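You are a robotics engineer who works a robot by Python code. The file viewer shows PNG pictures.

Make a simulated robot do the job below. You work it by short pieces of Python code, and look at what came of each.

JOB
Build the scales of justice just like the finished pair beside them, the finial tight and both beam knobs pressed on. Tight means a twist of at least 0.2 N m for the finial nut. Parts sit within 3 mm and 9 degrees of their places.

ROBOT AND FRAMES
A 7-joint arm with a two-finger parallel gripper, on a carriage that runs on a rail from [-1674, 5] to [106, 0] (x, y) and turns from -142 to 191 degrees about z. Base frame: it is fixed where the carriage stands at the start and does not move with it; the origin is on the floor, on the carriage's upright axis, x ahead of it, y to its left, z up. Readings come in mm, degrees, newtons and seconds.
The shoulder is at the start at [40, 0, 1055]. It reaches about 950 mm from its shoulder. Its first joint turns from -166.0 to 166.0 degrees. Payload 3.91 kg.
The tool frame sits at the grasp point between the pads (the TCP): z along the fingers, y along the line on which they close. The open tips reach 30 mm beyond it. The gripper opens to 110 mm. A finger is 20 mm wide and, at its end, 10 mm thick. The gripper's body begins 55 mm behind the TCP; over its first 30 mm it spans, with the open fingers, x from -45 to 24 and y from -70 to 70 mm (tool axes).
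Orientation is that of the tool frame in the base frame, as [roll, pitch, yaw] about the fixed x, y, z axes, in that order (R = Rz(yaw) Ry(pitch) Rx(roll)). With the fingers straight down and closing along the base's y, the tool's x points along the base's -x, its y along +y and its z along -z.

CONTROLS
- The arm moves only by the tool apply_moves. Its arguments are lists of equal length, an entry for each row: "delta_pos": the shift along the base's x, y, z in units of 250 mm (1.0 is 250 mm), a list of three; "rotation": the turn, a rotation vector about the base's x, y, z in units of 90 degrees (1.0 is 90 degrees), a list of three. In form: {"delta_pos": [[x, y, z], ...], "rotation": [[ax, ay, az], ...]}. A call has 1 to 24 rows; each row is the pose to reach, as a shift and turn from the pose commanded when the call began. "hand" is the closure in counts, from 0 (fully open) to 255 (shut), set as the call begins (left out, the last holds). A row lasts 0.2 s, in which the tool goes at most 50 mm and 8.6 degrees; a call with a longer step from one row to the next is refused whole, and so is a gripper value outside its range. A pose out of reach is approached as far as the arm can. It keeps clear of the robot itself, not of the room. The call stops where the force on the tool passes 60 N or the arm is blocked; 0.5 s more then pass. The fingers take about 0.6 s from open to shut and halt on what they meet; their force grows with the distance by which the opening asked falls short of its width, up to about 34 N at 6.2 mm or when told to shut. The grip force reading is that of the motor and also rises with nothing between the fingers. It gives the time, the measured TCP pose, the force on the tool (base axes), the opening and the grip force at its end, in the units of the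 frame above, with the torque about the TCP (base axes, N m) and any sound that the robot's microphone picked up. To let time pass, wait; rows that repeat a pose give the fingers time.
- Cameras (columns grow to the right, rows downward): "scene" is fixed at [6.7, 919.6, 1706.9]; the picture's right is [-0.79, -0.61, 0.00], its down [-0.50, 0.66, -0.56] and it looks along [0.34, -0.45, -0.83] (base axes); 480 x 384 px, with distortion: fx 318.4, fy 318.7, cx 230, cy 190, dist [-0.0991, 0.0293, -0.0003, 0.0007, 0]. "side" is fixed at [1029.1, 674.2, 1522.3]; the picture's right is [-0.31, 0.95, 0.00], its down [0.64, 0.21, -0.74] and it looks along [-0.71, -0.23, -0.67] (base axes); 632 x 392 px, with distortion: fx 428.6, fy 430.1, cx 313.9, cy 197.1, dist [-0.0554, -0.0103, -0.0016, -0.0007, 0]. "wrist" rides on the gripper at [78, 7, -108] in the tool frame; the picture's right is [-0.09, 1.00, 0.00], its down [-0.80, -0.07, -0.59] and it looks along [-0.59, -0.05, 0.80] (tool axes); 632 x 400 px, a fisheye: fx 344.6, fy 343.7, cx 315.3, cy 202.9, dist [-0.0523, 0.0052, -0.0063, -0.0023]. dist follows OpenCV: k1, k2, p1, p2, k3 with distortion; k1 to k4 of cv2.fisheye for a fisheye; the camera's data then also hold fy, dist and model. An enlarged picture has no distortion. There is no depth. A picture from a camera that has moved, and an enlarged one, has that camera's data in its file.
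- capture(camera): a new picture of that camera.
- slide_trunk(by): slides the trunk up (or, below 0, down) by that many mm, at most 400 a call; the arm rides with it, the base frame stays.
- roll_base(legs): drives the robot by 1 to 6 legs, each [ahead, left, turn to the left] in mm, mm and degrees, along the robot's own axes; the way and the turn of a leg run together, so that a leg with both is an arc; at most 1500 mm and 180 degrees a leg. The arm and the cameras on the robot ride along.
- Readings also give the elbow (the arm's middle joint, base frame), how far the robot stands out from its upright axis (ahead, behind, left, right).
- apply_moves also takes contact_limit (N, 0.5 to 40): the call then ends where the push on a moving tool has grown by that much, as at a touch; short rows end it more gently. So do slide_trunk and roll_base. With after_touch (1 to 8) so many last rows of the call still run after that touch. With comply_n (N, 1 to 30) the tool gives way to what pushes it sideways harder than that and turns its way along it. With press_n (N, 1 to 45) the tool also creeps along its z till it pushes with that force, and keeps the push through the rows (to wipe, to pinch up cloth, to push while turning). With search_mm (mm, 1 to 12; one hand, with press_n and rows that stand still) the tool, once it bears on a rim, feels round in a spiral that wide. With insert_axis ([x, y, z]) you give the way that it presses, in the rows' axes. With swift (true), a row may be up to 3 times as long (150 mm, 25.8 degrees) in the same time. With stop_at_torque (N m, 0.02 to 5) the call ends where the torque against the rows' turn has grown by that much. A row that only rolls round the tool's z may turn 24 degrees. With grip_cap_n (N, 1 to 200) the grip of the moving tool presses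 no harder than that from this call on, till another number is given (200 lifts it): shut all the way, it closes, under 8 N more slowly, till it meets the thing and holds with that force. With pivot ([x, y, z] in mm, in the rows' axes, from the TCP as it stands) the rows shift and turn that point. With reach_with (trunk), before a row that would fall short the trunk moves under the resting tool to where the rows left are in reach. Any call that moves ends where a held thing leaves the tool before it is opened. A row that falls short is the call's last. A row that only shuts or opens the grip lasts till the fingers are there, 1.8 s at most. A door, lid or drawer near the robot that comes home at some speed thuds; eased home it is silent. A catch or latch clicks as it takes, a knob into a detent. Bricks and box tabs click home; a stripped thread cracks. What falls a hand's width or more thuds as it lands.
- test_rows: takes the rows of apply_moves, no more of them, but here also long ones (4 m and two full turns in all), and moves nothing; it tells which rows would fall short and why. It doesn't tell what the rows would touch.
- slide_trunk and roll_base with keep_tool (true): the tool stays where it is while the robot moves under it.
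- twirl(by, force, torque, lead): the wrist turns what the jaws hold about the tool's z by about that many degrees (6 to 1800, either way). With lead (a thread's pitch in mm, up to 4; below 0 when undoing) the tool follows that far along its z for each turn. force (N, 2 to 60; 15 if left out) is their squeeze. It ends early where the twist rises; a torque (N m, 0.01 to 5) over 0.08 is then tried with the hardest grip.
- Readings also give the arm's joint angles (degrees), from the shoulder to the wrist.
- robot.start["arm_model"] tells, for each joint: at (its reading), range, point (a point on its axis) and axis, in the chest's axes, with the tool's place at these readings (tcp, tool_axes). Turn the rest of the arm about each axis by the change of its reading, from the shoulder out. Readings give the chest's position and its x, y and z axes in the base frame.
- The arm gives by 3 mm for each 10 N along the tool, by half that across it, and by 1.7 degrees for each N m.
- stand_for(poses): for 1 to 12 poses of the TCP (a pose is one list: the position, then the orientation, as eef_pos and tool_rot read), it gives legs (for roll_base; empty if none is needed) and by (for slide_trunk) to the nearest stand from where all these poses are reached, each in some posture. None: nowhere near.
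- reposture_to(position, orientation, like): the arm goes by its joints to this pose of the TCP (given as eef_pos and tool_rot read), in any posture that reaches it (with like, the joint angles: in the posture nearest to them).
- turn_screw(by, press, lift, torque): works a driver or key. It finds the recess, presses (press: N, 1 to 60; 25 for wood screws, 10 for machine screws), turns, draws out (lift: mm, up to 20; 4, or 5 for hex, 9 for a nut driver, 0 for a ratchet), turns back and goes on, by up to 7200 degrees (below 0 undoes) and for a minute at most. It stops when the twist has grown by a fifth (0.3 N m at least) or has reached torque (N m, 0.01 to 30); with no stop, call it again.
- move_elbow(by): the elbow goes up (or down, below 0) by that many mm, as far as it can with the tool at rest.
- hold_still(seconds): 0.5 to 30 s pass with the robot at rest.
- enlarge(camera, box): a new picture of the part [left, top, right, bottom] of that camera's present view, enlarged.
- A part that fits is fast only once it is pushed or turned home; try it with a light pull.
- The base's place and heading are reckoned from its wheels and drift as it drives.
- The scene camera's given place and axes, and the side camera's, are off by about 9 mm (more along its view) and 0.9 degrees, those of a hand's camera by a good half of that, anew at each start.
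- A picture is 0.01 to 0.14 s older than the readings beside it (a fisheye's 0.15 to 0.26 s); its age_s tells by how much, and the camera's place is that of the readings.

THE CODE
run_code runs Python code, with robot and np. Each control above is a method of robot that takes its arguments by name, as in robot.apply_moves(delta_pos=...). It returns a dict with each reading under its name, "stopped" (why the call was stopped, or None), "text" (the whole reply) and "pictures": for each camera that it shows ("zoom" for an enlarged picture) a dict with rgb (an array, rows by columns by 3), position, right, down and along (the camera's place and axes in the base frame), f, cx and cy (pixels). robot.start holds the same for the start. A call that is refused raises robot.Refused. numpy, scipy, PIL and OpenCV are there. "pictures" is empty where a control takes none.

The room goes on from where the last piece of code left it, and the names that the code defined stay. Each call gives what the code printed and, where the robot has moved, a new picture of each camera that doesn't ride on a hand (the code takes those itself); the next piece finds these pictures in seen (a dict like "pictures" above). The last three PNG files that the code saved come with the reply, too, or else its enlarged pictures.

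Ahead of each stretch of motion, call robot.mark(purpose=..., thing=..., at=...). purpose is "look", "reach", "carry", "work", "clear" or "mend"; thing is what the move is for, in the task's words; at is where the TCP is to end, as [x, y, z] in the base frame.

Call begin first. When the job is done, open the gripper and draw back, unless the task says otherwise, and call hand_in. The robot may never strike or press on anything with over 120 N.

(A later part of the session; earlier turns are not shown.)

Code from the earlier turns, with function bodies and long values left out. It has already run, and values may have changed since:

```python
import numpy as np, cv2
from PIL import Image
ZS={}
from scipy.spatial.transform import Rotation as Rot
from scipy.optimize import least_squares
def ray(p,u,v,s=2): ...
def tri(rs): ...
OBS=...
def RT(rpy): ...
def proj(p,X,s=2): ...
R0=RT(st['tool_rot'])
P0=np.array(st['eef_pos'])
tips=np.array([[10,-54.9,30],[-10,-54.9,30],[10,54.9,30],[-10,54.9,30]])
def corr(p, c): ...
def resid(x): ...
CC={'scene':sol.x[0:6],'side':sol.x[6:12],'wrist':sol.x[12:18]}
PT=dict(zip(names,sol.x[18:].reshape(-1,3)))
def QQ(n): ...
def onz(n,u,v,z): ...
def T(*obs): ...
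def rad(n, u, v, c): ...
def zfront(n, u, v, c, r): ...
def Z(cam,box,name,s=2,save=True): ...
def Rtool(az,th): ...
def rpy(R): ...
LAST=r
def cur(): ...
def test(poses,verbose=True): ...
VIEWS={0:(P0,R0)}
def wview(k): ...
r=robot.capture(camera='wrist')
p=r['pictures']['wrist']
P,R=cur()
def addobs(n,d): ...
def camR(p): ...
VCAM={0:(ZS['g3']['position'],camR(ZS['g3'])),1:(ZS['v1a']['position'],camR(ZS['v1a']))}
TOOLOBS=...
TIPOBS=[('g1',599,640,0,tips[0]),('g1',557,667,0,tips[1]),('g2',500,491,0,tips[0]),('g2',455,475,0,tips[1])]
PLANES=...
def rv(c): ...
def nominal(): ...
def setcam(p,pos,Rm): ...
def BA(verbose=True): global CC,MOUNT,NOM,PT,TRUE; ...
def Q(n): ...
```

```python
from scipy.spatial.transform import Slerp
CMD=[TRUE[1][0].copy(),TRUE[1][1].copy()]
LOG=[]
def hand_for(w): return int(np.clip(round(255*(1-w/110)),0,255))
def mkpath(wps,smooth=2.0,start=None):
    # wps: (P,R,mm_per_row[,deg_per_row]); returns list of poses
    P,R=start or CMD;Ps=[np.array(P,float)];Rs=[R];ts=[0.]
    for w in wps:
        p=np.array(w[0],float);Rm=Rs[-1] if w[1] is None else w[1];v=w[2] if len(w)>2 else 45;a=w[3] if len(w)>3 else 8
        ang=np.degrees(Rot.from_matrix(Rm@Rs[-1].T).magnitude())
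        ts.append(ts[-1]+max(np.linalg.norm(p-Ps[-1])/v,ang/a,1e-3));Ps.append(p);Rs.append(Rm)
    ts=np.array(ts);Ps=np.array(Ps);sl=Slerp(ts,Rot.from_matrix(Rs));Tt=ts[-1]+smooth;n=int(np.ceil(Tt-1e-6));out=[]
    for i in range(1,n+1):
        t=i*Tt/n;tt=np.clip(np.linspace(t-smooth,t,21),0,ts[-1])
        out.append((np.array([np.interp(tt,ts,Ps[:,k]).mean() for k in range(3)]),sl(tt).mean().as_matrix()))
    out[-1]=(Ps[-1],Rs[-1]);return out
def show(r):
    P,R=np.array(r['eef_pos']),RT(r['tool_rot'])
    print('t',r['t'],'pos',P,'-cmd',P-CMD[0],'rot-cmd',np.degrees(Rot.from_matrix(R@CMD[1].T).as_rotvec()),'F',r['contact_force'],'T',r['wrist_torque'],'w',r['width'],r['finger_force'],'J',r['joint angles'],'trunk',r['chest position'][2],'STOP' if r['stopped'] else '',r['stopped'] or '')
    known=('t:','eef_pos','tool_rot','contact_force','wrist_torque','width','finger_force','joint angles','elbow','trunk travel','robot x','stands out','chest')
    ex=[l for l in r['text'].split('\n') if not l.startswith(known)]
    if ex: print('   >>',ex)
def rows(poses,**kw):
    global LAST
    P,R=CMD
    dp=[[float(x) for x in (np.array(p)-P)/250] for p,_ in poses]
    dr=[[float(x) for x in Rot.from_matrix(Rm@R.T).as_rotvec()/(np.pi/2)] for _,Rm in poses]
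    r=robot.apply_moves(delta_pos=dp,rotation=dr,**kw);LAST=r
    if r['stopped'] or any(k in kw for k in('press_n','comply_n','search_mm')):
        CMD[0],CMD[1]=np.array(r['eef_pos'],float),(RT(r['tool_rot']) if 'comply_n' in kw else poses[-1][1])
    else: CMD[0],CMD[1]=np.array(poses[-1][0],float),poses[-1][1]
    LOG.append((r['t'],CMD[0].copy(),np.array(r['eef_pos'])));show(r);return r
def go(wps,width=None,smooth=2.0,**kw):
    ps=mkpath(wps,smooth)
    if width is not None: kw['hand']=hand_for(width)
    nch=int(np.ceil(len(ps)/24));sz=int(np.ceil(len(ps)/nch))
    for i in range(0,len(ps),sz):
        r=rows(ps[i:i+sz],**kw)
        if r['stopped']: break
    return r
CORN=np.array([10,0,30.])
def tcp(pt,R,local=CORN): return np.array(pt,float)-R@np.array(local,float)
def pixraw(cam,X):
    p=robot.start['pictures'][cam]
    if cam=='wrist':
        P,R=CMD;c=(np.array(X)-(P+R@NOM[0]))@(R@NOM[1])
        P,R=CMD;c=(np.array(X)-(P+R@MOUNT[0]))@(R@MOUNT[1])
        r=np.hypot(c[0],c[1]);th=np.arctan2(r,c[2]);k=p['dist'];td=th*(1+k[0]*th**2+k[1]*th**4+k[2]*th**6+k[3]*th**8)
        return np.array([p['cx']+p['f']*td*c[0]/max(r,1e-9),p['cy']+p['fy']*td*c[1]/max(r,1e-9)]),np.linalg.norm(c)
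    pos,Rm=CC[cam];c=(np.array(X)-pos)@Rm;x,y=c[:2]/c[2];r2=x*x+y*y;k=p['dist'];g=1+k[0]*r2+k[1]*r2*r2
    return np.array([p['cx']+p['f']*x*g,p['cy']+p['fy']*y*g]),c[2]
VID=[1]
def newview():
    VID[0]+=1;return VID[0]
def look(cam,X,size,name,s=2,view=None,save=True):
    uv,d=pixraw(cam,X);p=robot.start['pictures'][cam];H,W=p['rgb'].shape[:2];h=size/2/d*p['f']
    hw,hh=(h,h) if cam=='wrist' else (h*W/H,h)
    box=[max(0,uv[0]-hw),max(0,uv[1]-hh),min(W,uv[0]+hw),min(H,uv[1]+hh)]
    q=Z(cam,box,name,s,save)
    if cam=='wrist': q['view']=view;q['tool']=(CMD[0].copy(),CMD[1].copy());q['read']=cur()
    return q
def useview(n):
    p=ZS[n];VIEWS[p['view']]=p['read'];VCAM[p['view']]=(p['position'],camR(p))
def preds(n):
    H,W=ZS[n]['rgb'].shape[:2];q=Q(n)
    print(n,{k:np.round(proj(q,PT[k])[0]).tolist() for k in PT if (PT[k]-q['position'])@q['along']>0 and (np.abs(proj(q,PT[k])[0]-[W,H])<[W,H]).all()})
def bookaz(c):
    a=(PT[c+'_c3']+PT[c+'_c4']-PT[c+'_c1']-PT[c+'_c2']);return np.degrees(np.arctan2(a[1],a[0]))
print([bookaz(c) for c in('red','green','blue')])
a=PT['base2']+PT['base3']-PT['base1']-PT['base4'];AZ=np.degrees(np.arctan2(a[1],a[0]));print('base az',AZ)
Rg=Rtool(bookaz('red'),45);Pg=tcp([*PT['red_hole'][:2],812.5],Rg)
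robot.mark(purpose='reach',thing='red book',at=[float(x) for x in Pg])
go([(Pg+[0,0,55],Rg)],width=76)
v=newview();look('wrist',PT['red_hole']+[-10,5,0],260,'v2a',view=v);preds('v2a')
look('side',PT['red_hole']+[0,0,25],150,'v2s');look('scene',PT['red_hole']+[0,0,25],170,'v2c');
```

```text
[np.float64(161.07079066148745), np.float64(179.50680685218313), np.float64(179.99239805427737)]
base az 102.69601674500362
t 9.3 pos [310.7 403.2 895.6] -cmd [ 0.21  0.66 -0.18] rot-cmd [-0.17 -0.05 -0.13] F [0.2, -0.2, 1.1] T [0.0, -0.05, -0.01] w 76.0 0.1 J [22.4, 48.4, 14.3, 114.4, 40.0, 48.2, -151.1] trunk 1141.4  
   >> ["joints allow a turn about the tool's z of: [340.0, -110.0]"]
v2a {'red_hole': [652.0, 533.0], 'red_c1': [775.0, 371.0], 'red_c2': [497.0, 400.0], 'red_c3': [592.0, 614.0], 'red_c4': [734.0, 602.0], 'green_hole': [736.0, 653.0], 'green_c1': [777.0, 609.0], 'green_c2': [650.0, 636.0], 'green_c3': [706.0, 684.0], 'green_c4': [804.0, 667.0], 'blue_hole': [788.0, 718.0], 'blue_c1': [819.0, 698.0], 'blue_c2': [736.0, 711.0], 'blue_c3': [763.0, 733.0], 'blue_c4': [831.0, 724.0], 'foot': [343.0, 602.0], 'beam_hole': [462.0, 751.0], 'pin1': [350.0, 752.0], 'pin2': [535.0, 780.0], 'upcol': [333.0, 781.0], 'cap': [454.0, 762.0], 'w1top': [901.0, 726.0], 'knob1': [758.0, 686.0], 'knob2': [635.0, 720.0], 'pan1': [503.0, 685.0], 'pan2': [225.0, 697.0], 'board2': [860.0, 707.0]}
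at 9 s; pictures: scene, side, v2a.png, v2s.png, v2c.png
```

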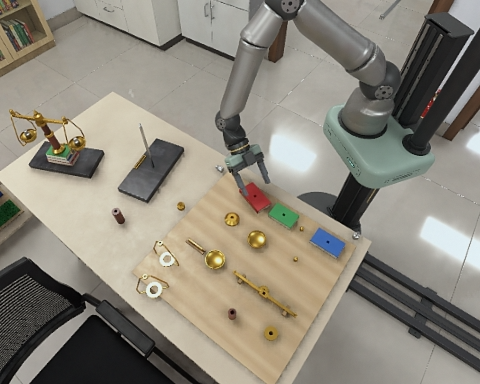

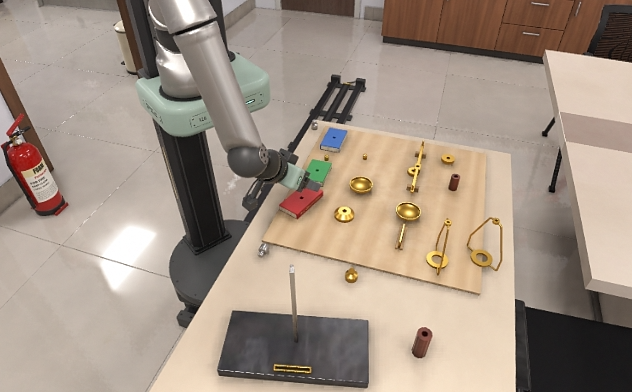

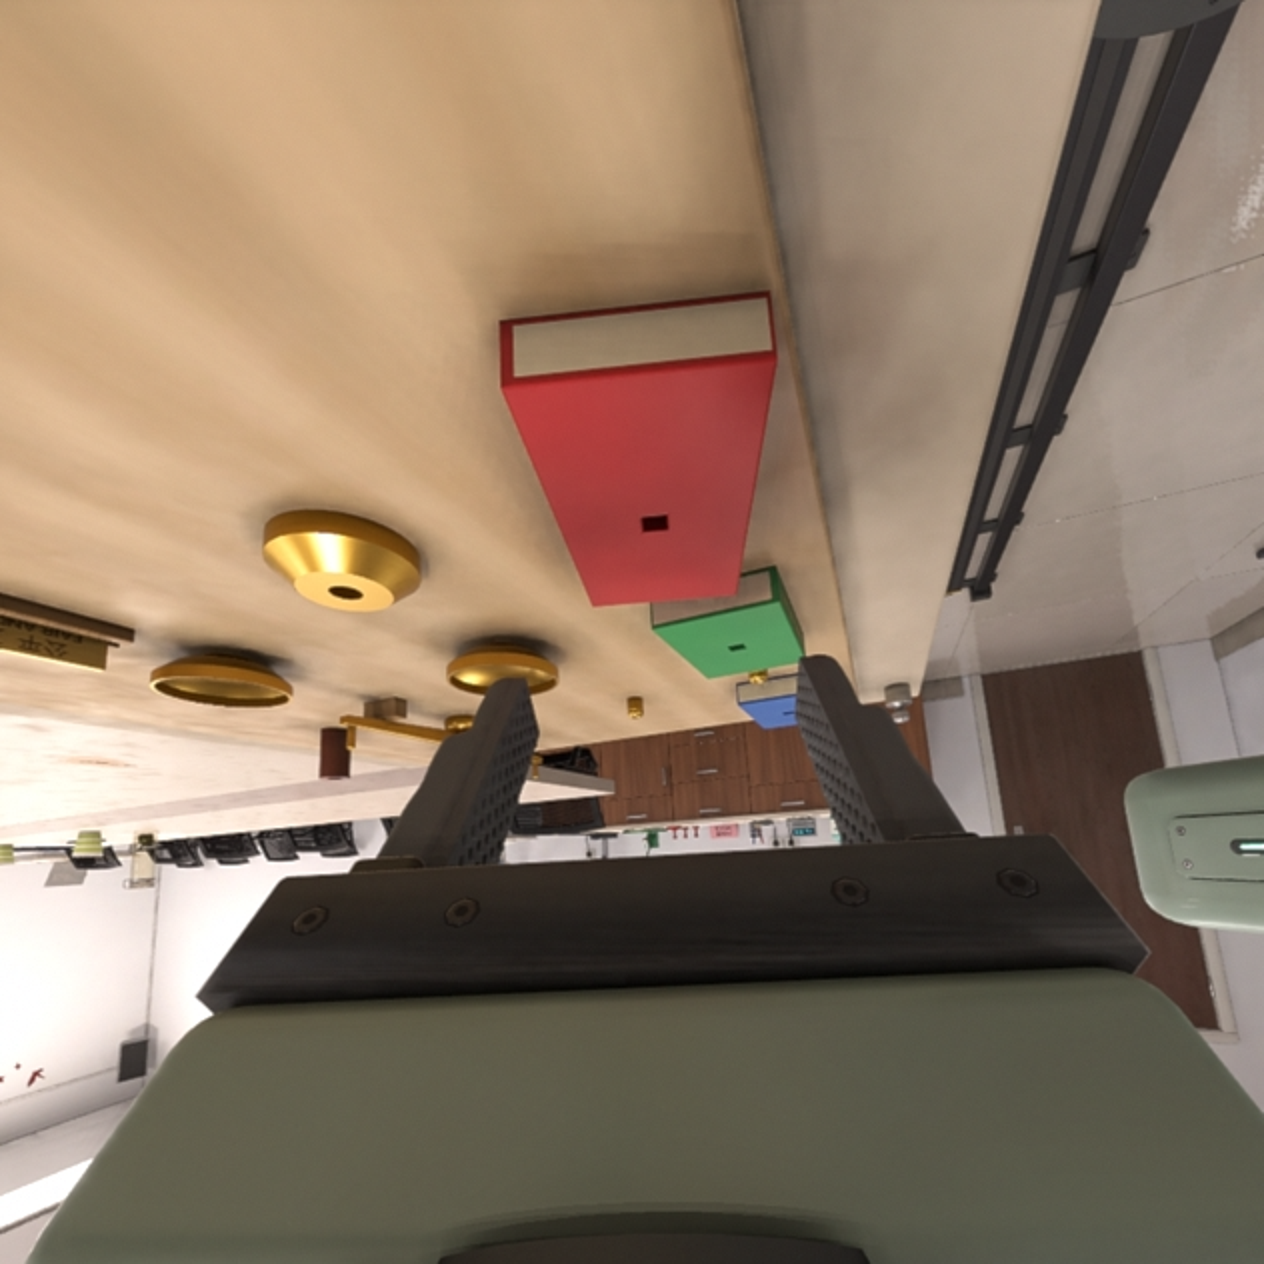

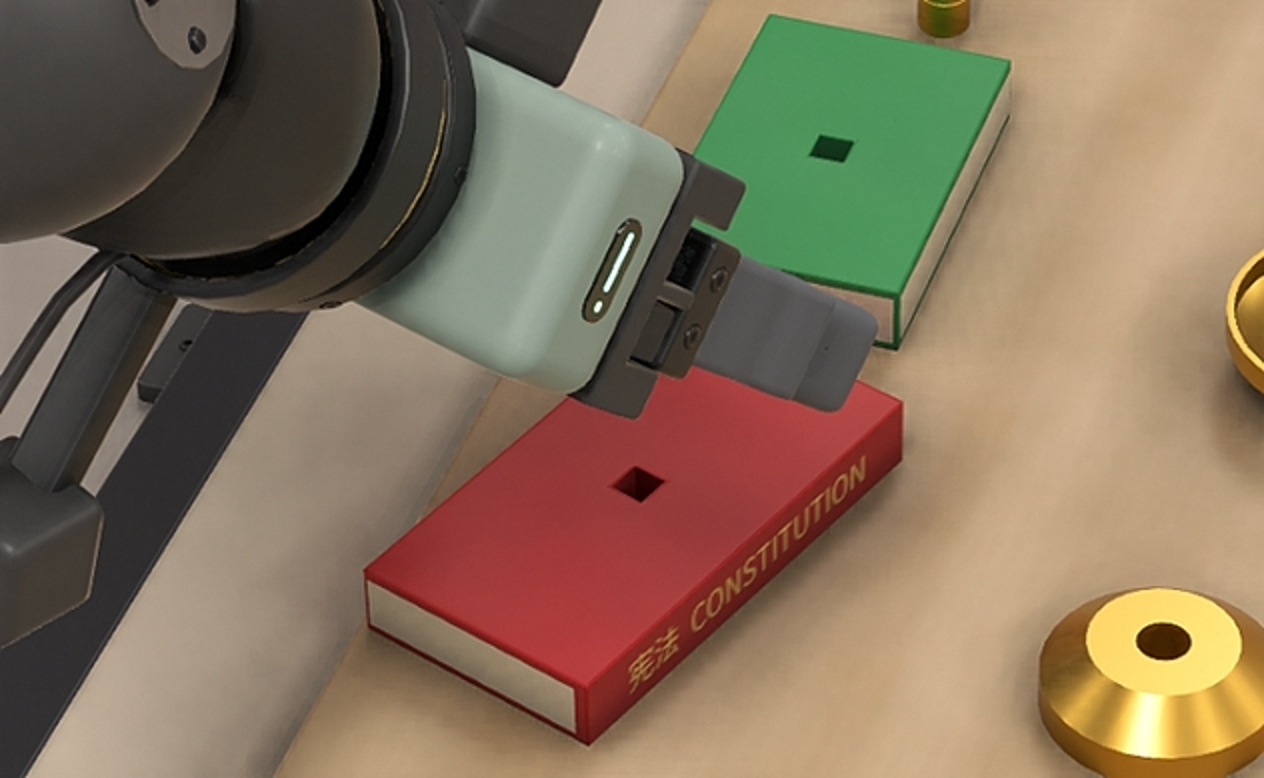

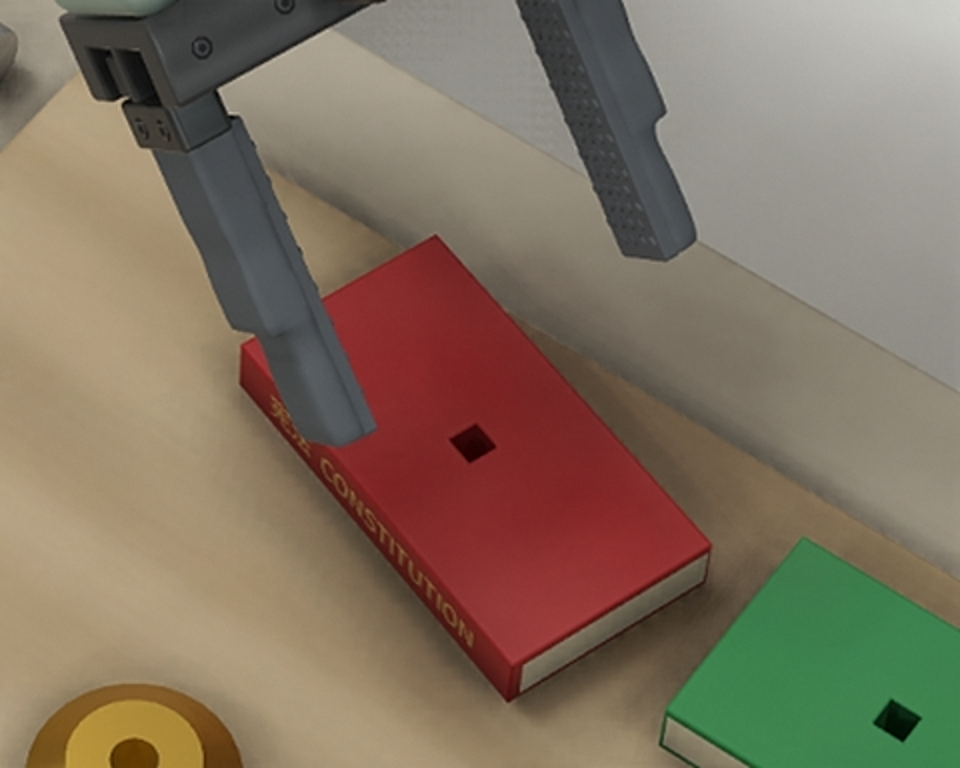

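```python
useview('v2a')
addobs('v2a',dict(red_hole=(655,523),red_c1=(777,360),red_c2=(501,386),red_c3=(593,606),red_c4=(737,594),green_hole=(737,647.5),green_c2=(652,628),green_c1=(779,600),green_c3=(709,678),foot=(345,592.5),pan2=(222,690)))
addobs('v2s',dict(red_hole=(638,484),red_c1=(364,574),red_c2=(588,689),red_c3=(903,402),green_hole=(831,148),green_c2=(898,297),green_c3=(1011,60),green_c4=(771,15),foot=(1163,641)))
addobs('v2c',dict(red_hole=(473,443),red_c1=(436,235),red_c3=(513,665),red_c4=(712,546),green_hole=(897,720),green_c1=(805,537),green_c2=(666,712)))
OBS['red_c2']=[o for o in OBS['red_c2'] if o[0]!='s1']
OBS['red_b1']=[('v2a',769,292),('v2s',368,627)];OBS['red_b2']=[('v2a',500,321),('v2s',588,745),('v2c',240,385)]
PLANES.append(['red_b1','red_b2','board1','board2'])
TIPOBS+=[('v2c',620,252,2,np.array([10,38,30.])),('v2c',658,261,2,np.array([-10,38,30.]))]
TOOLOBS+=[('v2a',525.5,677,[10,-38,30]),('v2a',539.5,733,[-10,-38,30]),('v2a',801,657,[10,38,30]),('v2a',795,714,[-10,38,30])]
BA()
for k in['red_hole','red_b1','red_b2','rodtop','rodbot','foot','green_hole','blue_hole']: print(k,PT[k])
print(TRUE[2][0]-CMD[0],np.degrees(Rot.from_matrix(TRUE[2][1]@CMD[1].T).as_rotvec()),bookaz('red'))
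for n,u,v,k,Xt in TIPOBS: print(n,proj(Q(n),TRUE[k][0]+TRUE[k][1]@Xt)[0]-[u,v])
```

```text
rms 0.7986377017767881
[[-3.09 -0.4   0.42  0.27  0.1   0.63]
 [ 2.47 -1.67  4.3   0.3  -0.12  0.28]
 [ 0.66 -1.81 -0.    0.02  0.12 -0.19]
 [-3.24  2.05  0.35  0.08 -0.04 -0.05]
 [-0.37  0.23 -0.08 -0.16  0.01 -0.05]
 [ 0.14 -0.1   1.27  0.05  0.01  0.07]]
bad [('pan2', 'v2a', [3.9, 0.7]), ('base2', 'b1', [-6.0, -0.4]), ('slot2', 'w2', [-1.8, 4.3])]
red_hole [296.71 406.97 825.02]
red_b1 [336.03 364.02 809.23]
red_b2 [354.19 416.39 809.2 ]
rodtop [ 658.28  521.55 1035.23]
rodbot [658.94 521.56 824.01]
foot [309.18 518.15 825.2 ]
green_hole [182.29 411.52 825.03]
blue_hole [ 23.11 412.11 825.46]
[0.35 0.56 1.09] [-0.12 -0.04 -0.06] 161.10322125307272
g1 [ 1.06 -2.55]
g1 [ 1.7  -0.07]
g2 [ 0.61 -0.37]
g2 [-0.24 -2.54]
v2c [-1.73  1.74]
v2c [ 5.81 -1.59]
at 9 s; pictures: none, as the robot has not moved
```

```python
CMD[0]=TRUE[2][0].copy()
ZB=809.2
Rg=Rtool(bookaz('red'),45);Pg=tcp([*PT['red_hole'][:2],ZB+2.0],Rg)
go([(Pg,Rg,25)])
def grip(cap=25,n=1):
    return rows([(CMD[0],CMD[1])]*n,hand=255,grip_cap_n=cap)
grip(25)
v=newview();look('wrist',PT['red_hole'],110,'v3a',view=v);preds('v3a')
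```

```text
t 10.6 pos [308.7 402.2 838. ] -cmd [-1.39 -0.19 -1.48] rot-cmd [-0.17 -0.05  0.04] F [0.1, 0.2, 0.6] T [-0.01, 0.02, 0.04] w 76.1 0.2 J [22.3, 56.5, 14.1, 111.5, 40.9, 44.1, -155.1] trunk 1139.4  
   >> ["joints allow a turn about the tool's z of: [350.0, -100.0]"]
t 13.4 pos [308.9 402.1 837.8] -cmd [-1.19 -0.29 -1.68] rot-cmd [0.  0.  0.1] F [0.2, 0.0, 0.8] T [-0.02, 0.0, 0.0] w 0.0 19.1 J [22.5, 56.6, 14.1, 111.4, 40.7, 44.1, -155.2] trunk 1139.4  
   >> ['mean force: [-0.23, 0.11, 0.76]', "joints allow a turn about the tool's z of: [350.0, -100.0]"]
v3a {'red_hole': [630.0, 665.0], 'red_c1': [1013.0, 447.0], 'red_c2': [180.0, 509.0], 'red_c3': [446.0, 767.0], 'red_c4': [856.0, 738.0], 'green_hole': [854.0, 801.0], 'green_c1': [980.0, 741.0], 'green_c2': [611.0, 785.0], 'green_c3': [766.0, 838.0], 'green_c4': [1045.0, 809.0], 'blue_hole': [991.0, 870.0], 'blue_c1': [1080.0, 845.0], 'blue_c2': [845.0, 868.0], 'blue_c3': [918.0, 890.0], 'blue_c4': [1110.0, 873.0], 'beam_hole': [72.0, 953.0], 'pin2': [277.0, 1000.0], 'cap': [51.0, 949.0], 'knob1': [910.0, 829.0], 'knob2': [560.0, 881.0], 'pan1': [190.0, 862.0], 'board2': [1186.0, 820.0], 'red_b1': [991.0, 229.0], 'red_b2': [179.0, 296.0]}
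at 13 s; pictures: scene, side, v3a.png
```

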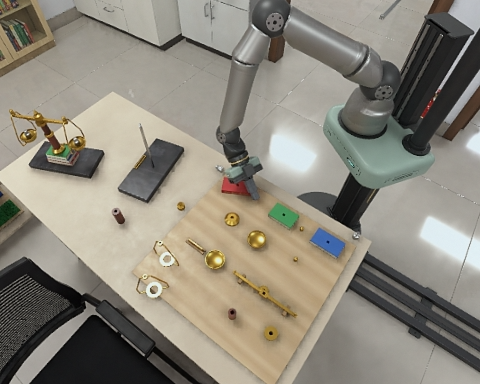

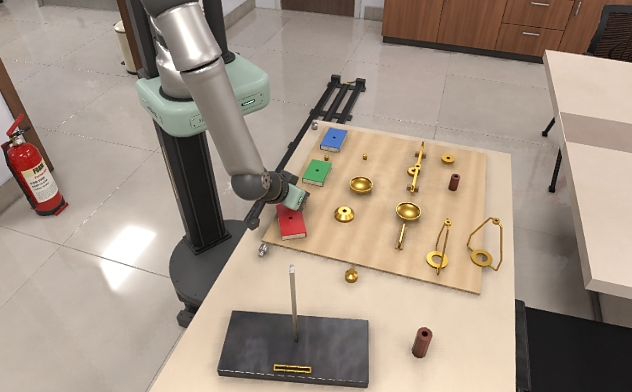

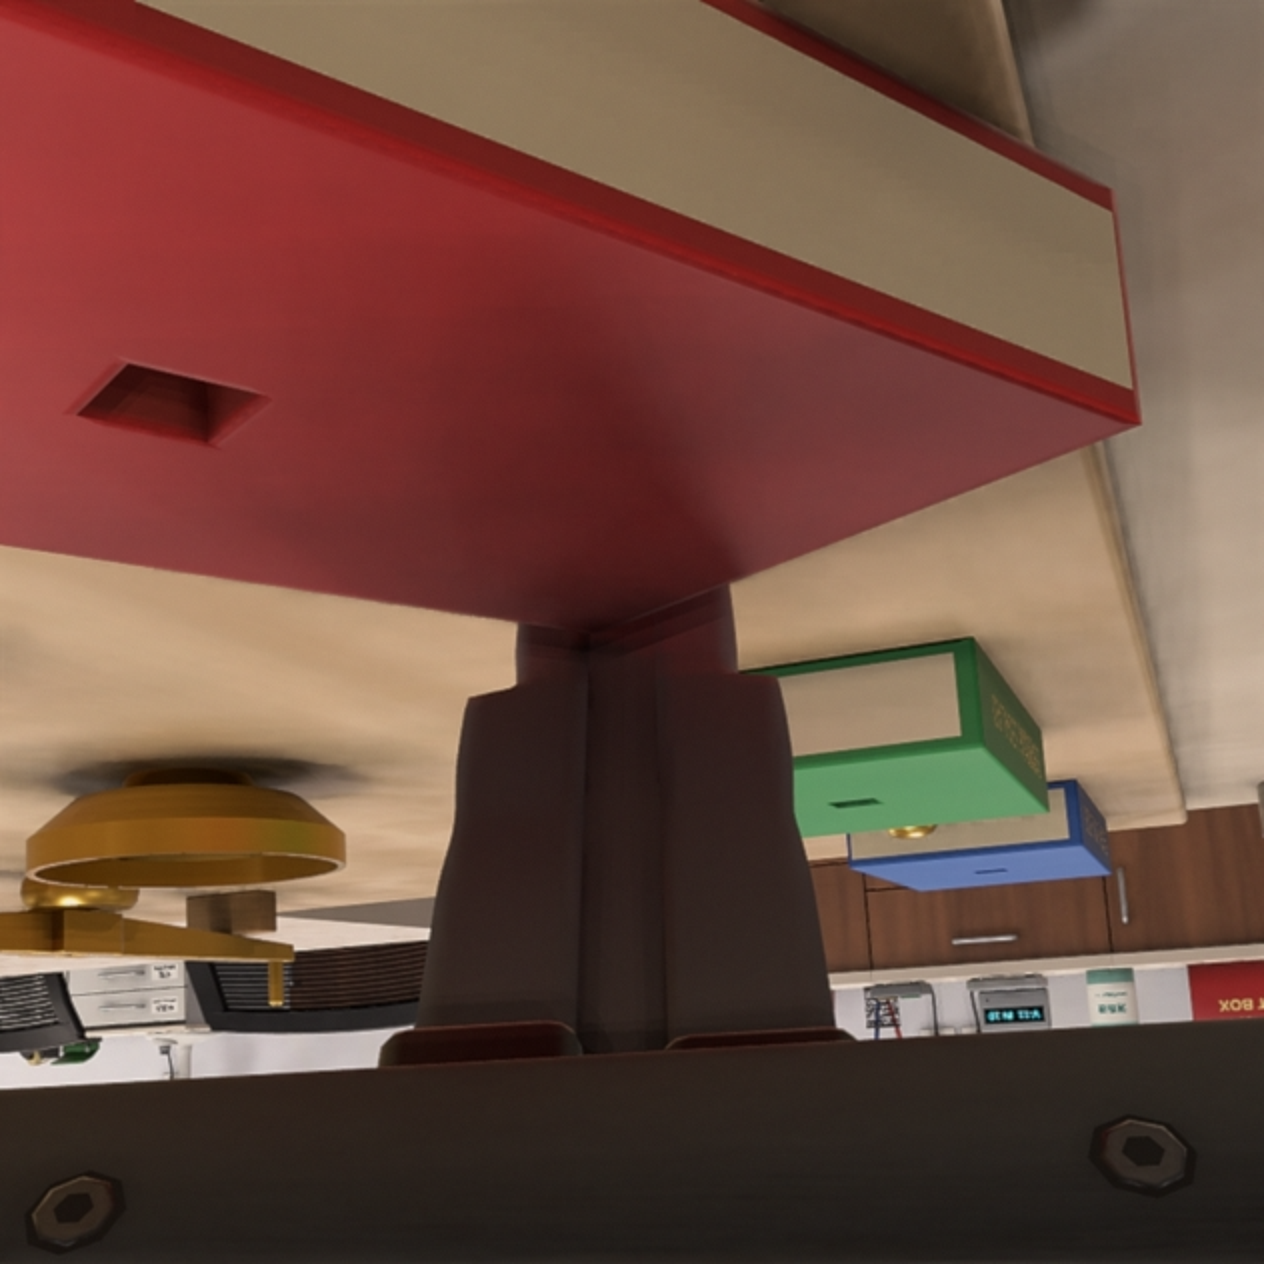

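```python
print(LAST['text'])
look('side',[340,405,825],150,'r1');look('scene',[340,405,825],170,'r2');
Z('wrist',[100,30,460,260],'r3').update(view=v,tool=ZS['v3a']['tool'],read=cur())
```

```text
t: 13.4
eef_pos: [308.9, 402.1, 837.8]
tool_rot: [180.0, 45.0, -18.8]
contact_force: [0.2, 0.0, 0.8]
mean force: [-0.23, 0.11, 0.76]
wrist_torque: [-0.02, 0.0, 0.0]
width: 0.0
finger_force: 19.1
joint angles: [22.5, 56.6, 14.1, 111.4, 40.7, 44.1, -155.2]
elbow: [406.1, 225.7, 1319.1]
joints allow a turn about the tool's z of: [350.0, -100.0]
trunk travel left (down, up): [-586.0, 4.0]
robot x, y, heading: [103.1, 2.0, 55.7]
stands out: [546.0, 1212.0, 1714.0, 240.0]
chest position: [105.3, -1.0, 1139.4]
chest axes: [[0.5631, 0.8264, 0.0001], [-0.8264, 0.5631, 0.0], [-0.0001, -0.0001, 1.0]]
at 13 s; pictures: r1.png, r2.png, r3.png
```

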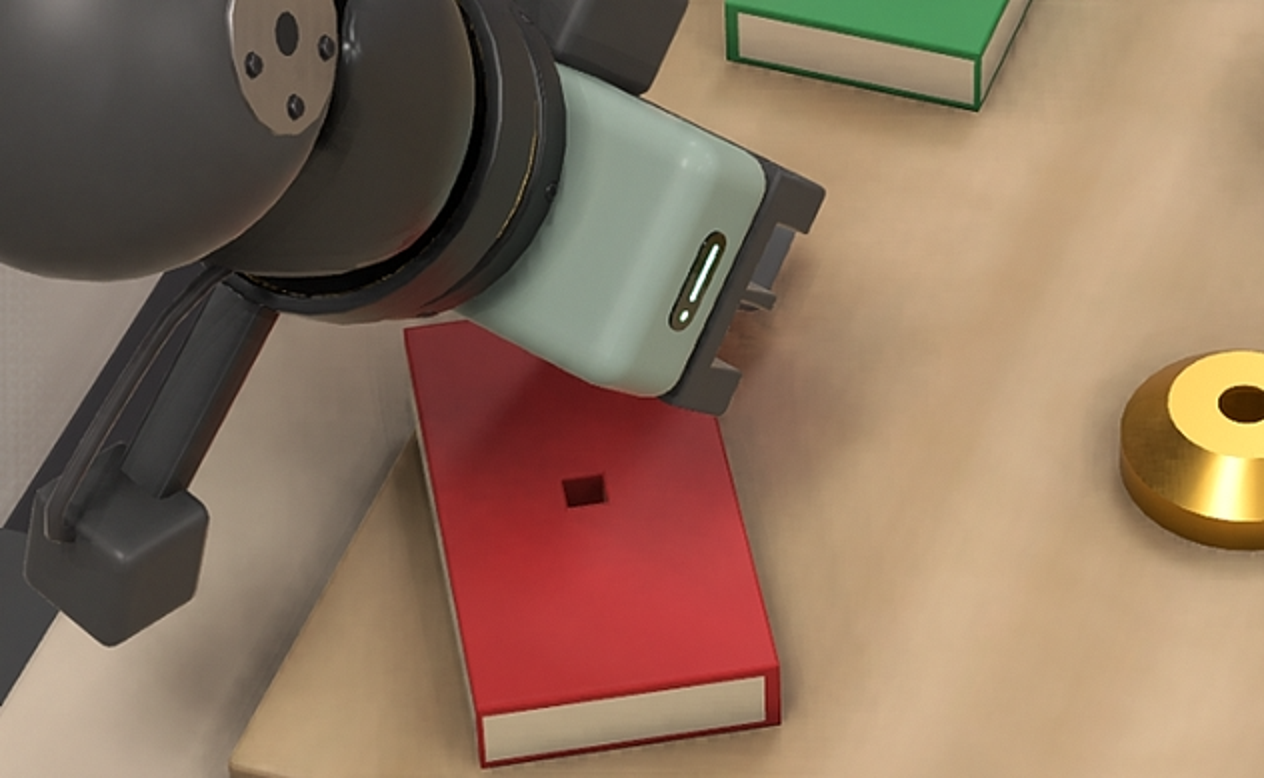

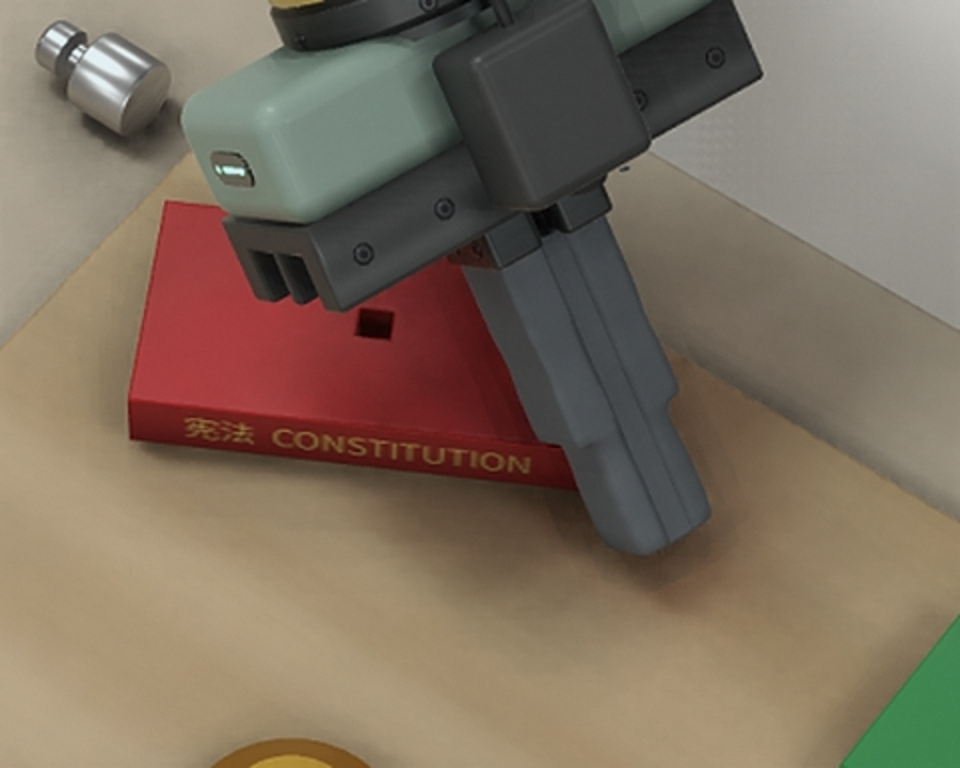

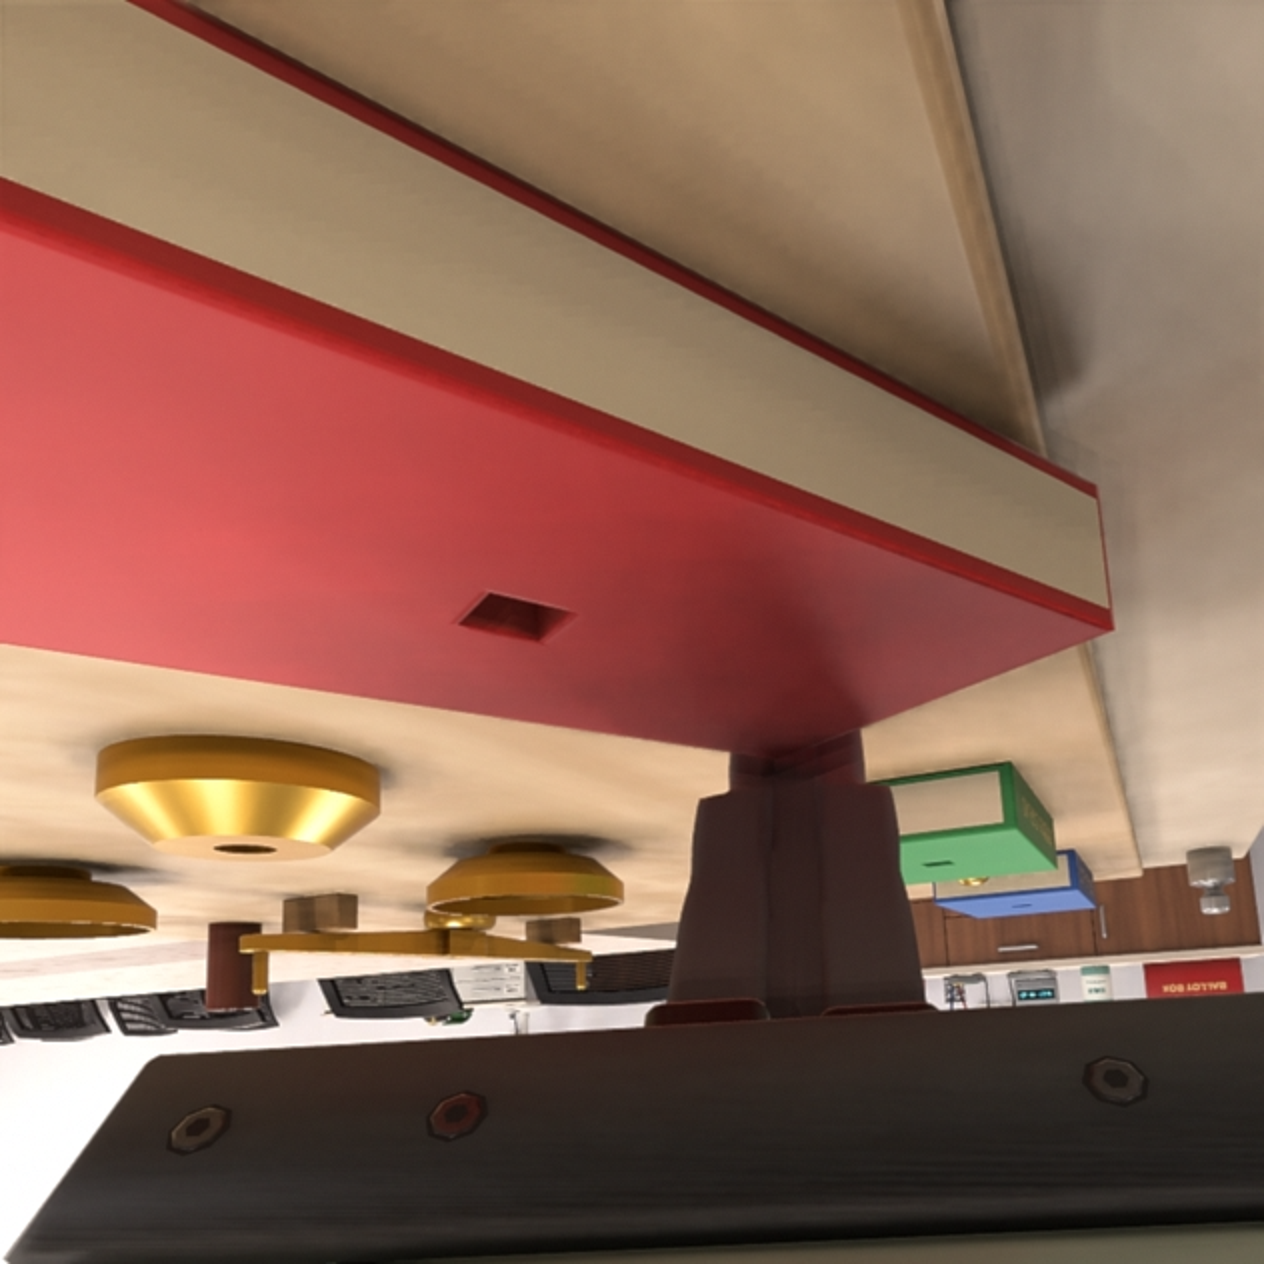

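```python
ZT=825.0
h,e=T(('r1',585,491),('r2',375,324));print(h,e)
c1,e1=T(('r1',479,712),('r2',164,201));c2,e2=T(('r1',779,665),('r2',128,400));c4=onz('r1',404,328,ZT);print(c1,e1,c2,e2,c4)
a=c4-c1;azr=np.degrees(np.arctan2(a[1],a[0]))%360;a=c2-c1;print(azr,np.degrees(np.arctan2(a[1],a[0]))+90)
RED=h.copy()
Rg=Rtool(azr,45);Pg=tcp([*RED[:2],ZB+2.5],Rg)
test([(CMD[0]+[0,0,50],CMD[1]),(Pg+[0,0,50],Rg),(Pg,Rg),(Pg+[0,0,100],Rg),([500,430,1080],Rtool(150,45)),([661,507,1075],Rtool(AZ,45))])
look('wrist',PT['beam_hole']+[20,0,-5],170,'r4',view=v);look('wrist',PT['pan1']+[0,0,-8],80,'r5',view=v);
```

```text
[369.5  405.63 825.13] [0.0, 0.0]
[428.4  406.65 824.98] [0.2, 0.2] [401.22 454.86 825.  ] [0.0, 0.0] [337.46 356.42 825.  ]
208.91020453831416 209.41232124728225
every row is in reach
at 13 s; pictures: scene, side, r4.png, r5.png
```

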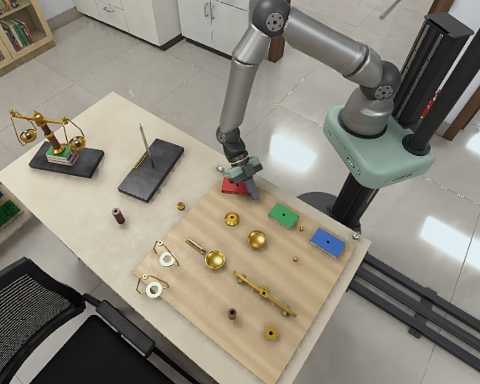

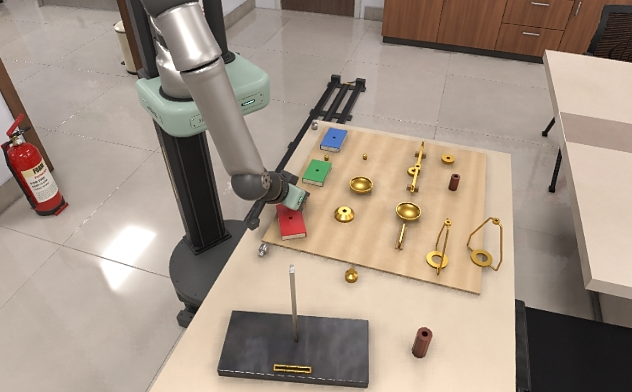

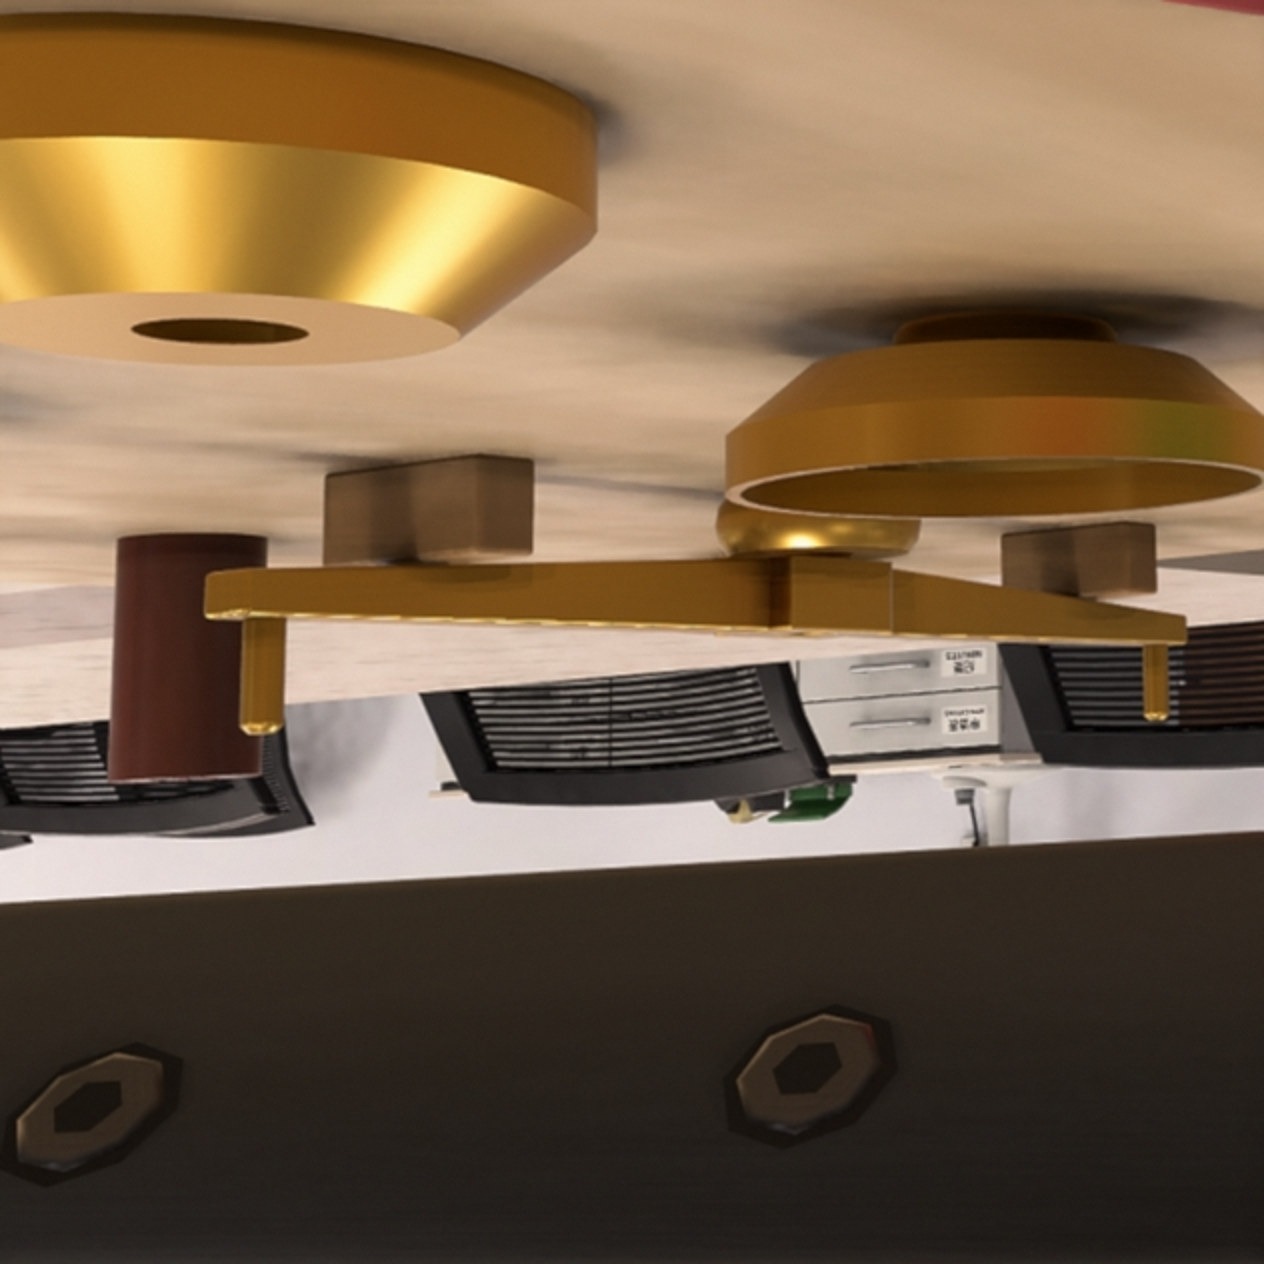

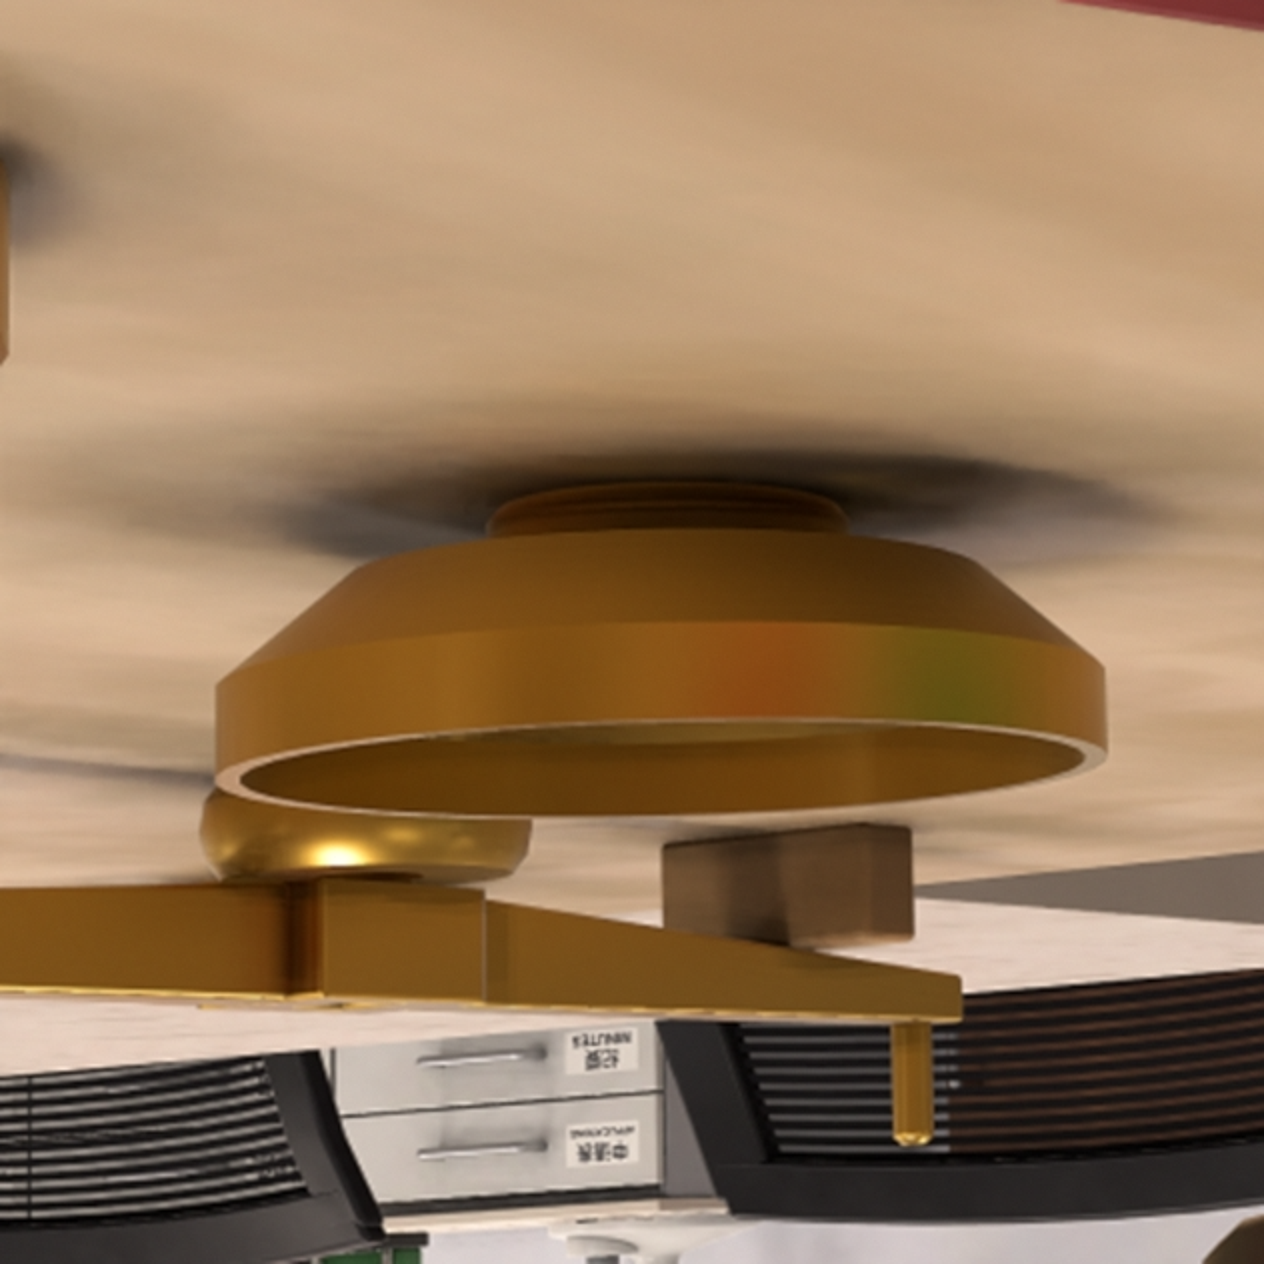

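```python
Rg=Rtool(209.1,45);Pg=tcp([*RED[:2],ZB+2.5],Rg)
robot.mark(purpose='mend',thing='red book',at=[float(x) for x in Pg])
go([(CMD[0]+[-5,2,45],None,30),(Pg+[0,0,45],Rg),(Pg,Rg,20)],width=76)
PT['red2']=RED
v=newview();look('wrist',RED,120,'v4a',view=v,s=2);preds('v4a')
```

```text
t 16.0 pos [382.2 410.1 838.6] -cmd [ 0.34 -2.41 -1.38] rot-cmd [-0.04  0.21  0.03] F [-0.9, -0.2, 0.3] T [0.01, 0.04, 0.02] w 75.9 0.0 J [13.7, 66.2, 11.7, 81.7, 4.8, 75.3, -161.1] trunk 1141.7  
   >> ["joints allow a turn about the tool's z of: [360.0, -60.0]"]
v4a {'red_hole': [420.0, 779.0], 'red_c1': [780.0, 736.0], 'red_c2': [488.0, 691.0], 'red_c3': [111.0, 813.0], 'red_c4': [377.0, 826.0], 'green_hole': [253.0, 861.0], 'green_c1': [422.0, 835.0], 'green_c2': [151.0, 835.0], 'green_c3': [108.0, 879.0], 'green_c4': [325.0, 876.0], 'blue_hole': [162.0, 916.0], 'blue_c1': [271.0, 902.0], 'blue_c2': [82.0, 906.0], 'blue_c3': [62.0, 928.0], 'blue_c4': [220.0, 923.0], 'w1top': [345.0, 936.0], 'knob1': [190.0, 881.0], 'board2': [261.0, 887.0], 'red_b1': [771.0, 636.0], 'red_b2': [484.0, 568.0], 'red2': [627.0, 671.0]}
at 16 s; pictures: scene, side, v4a.png
```

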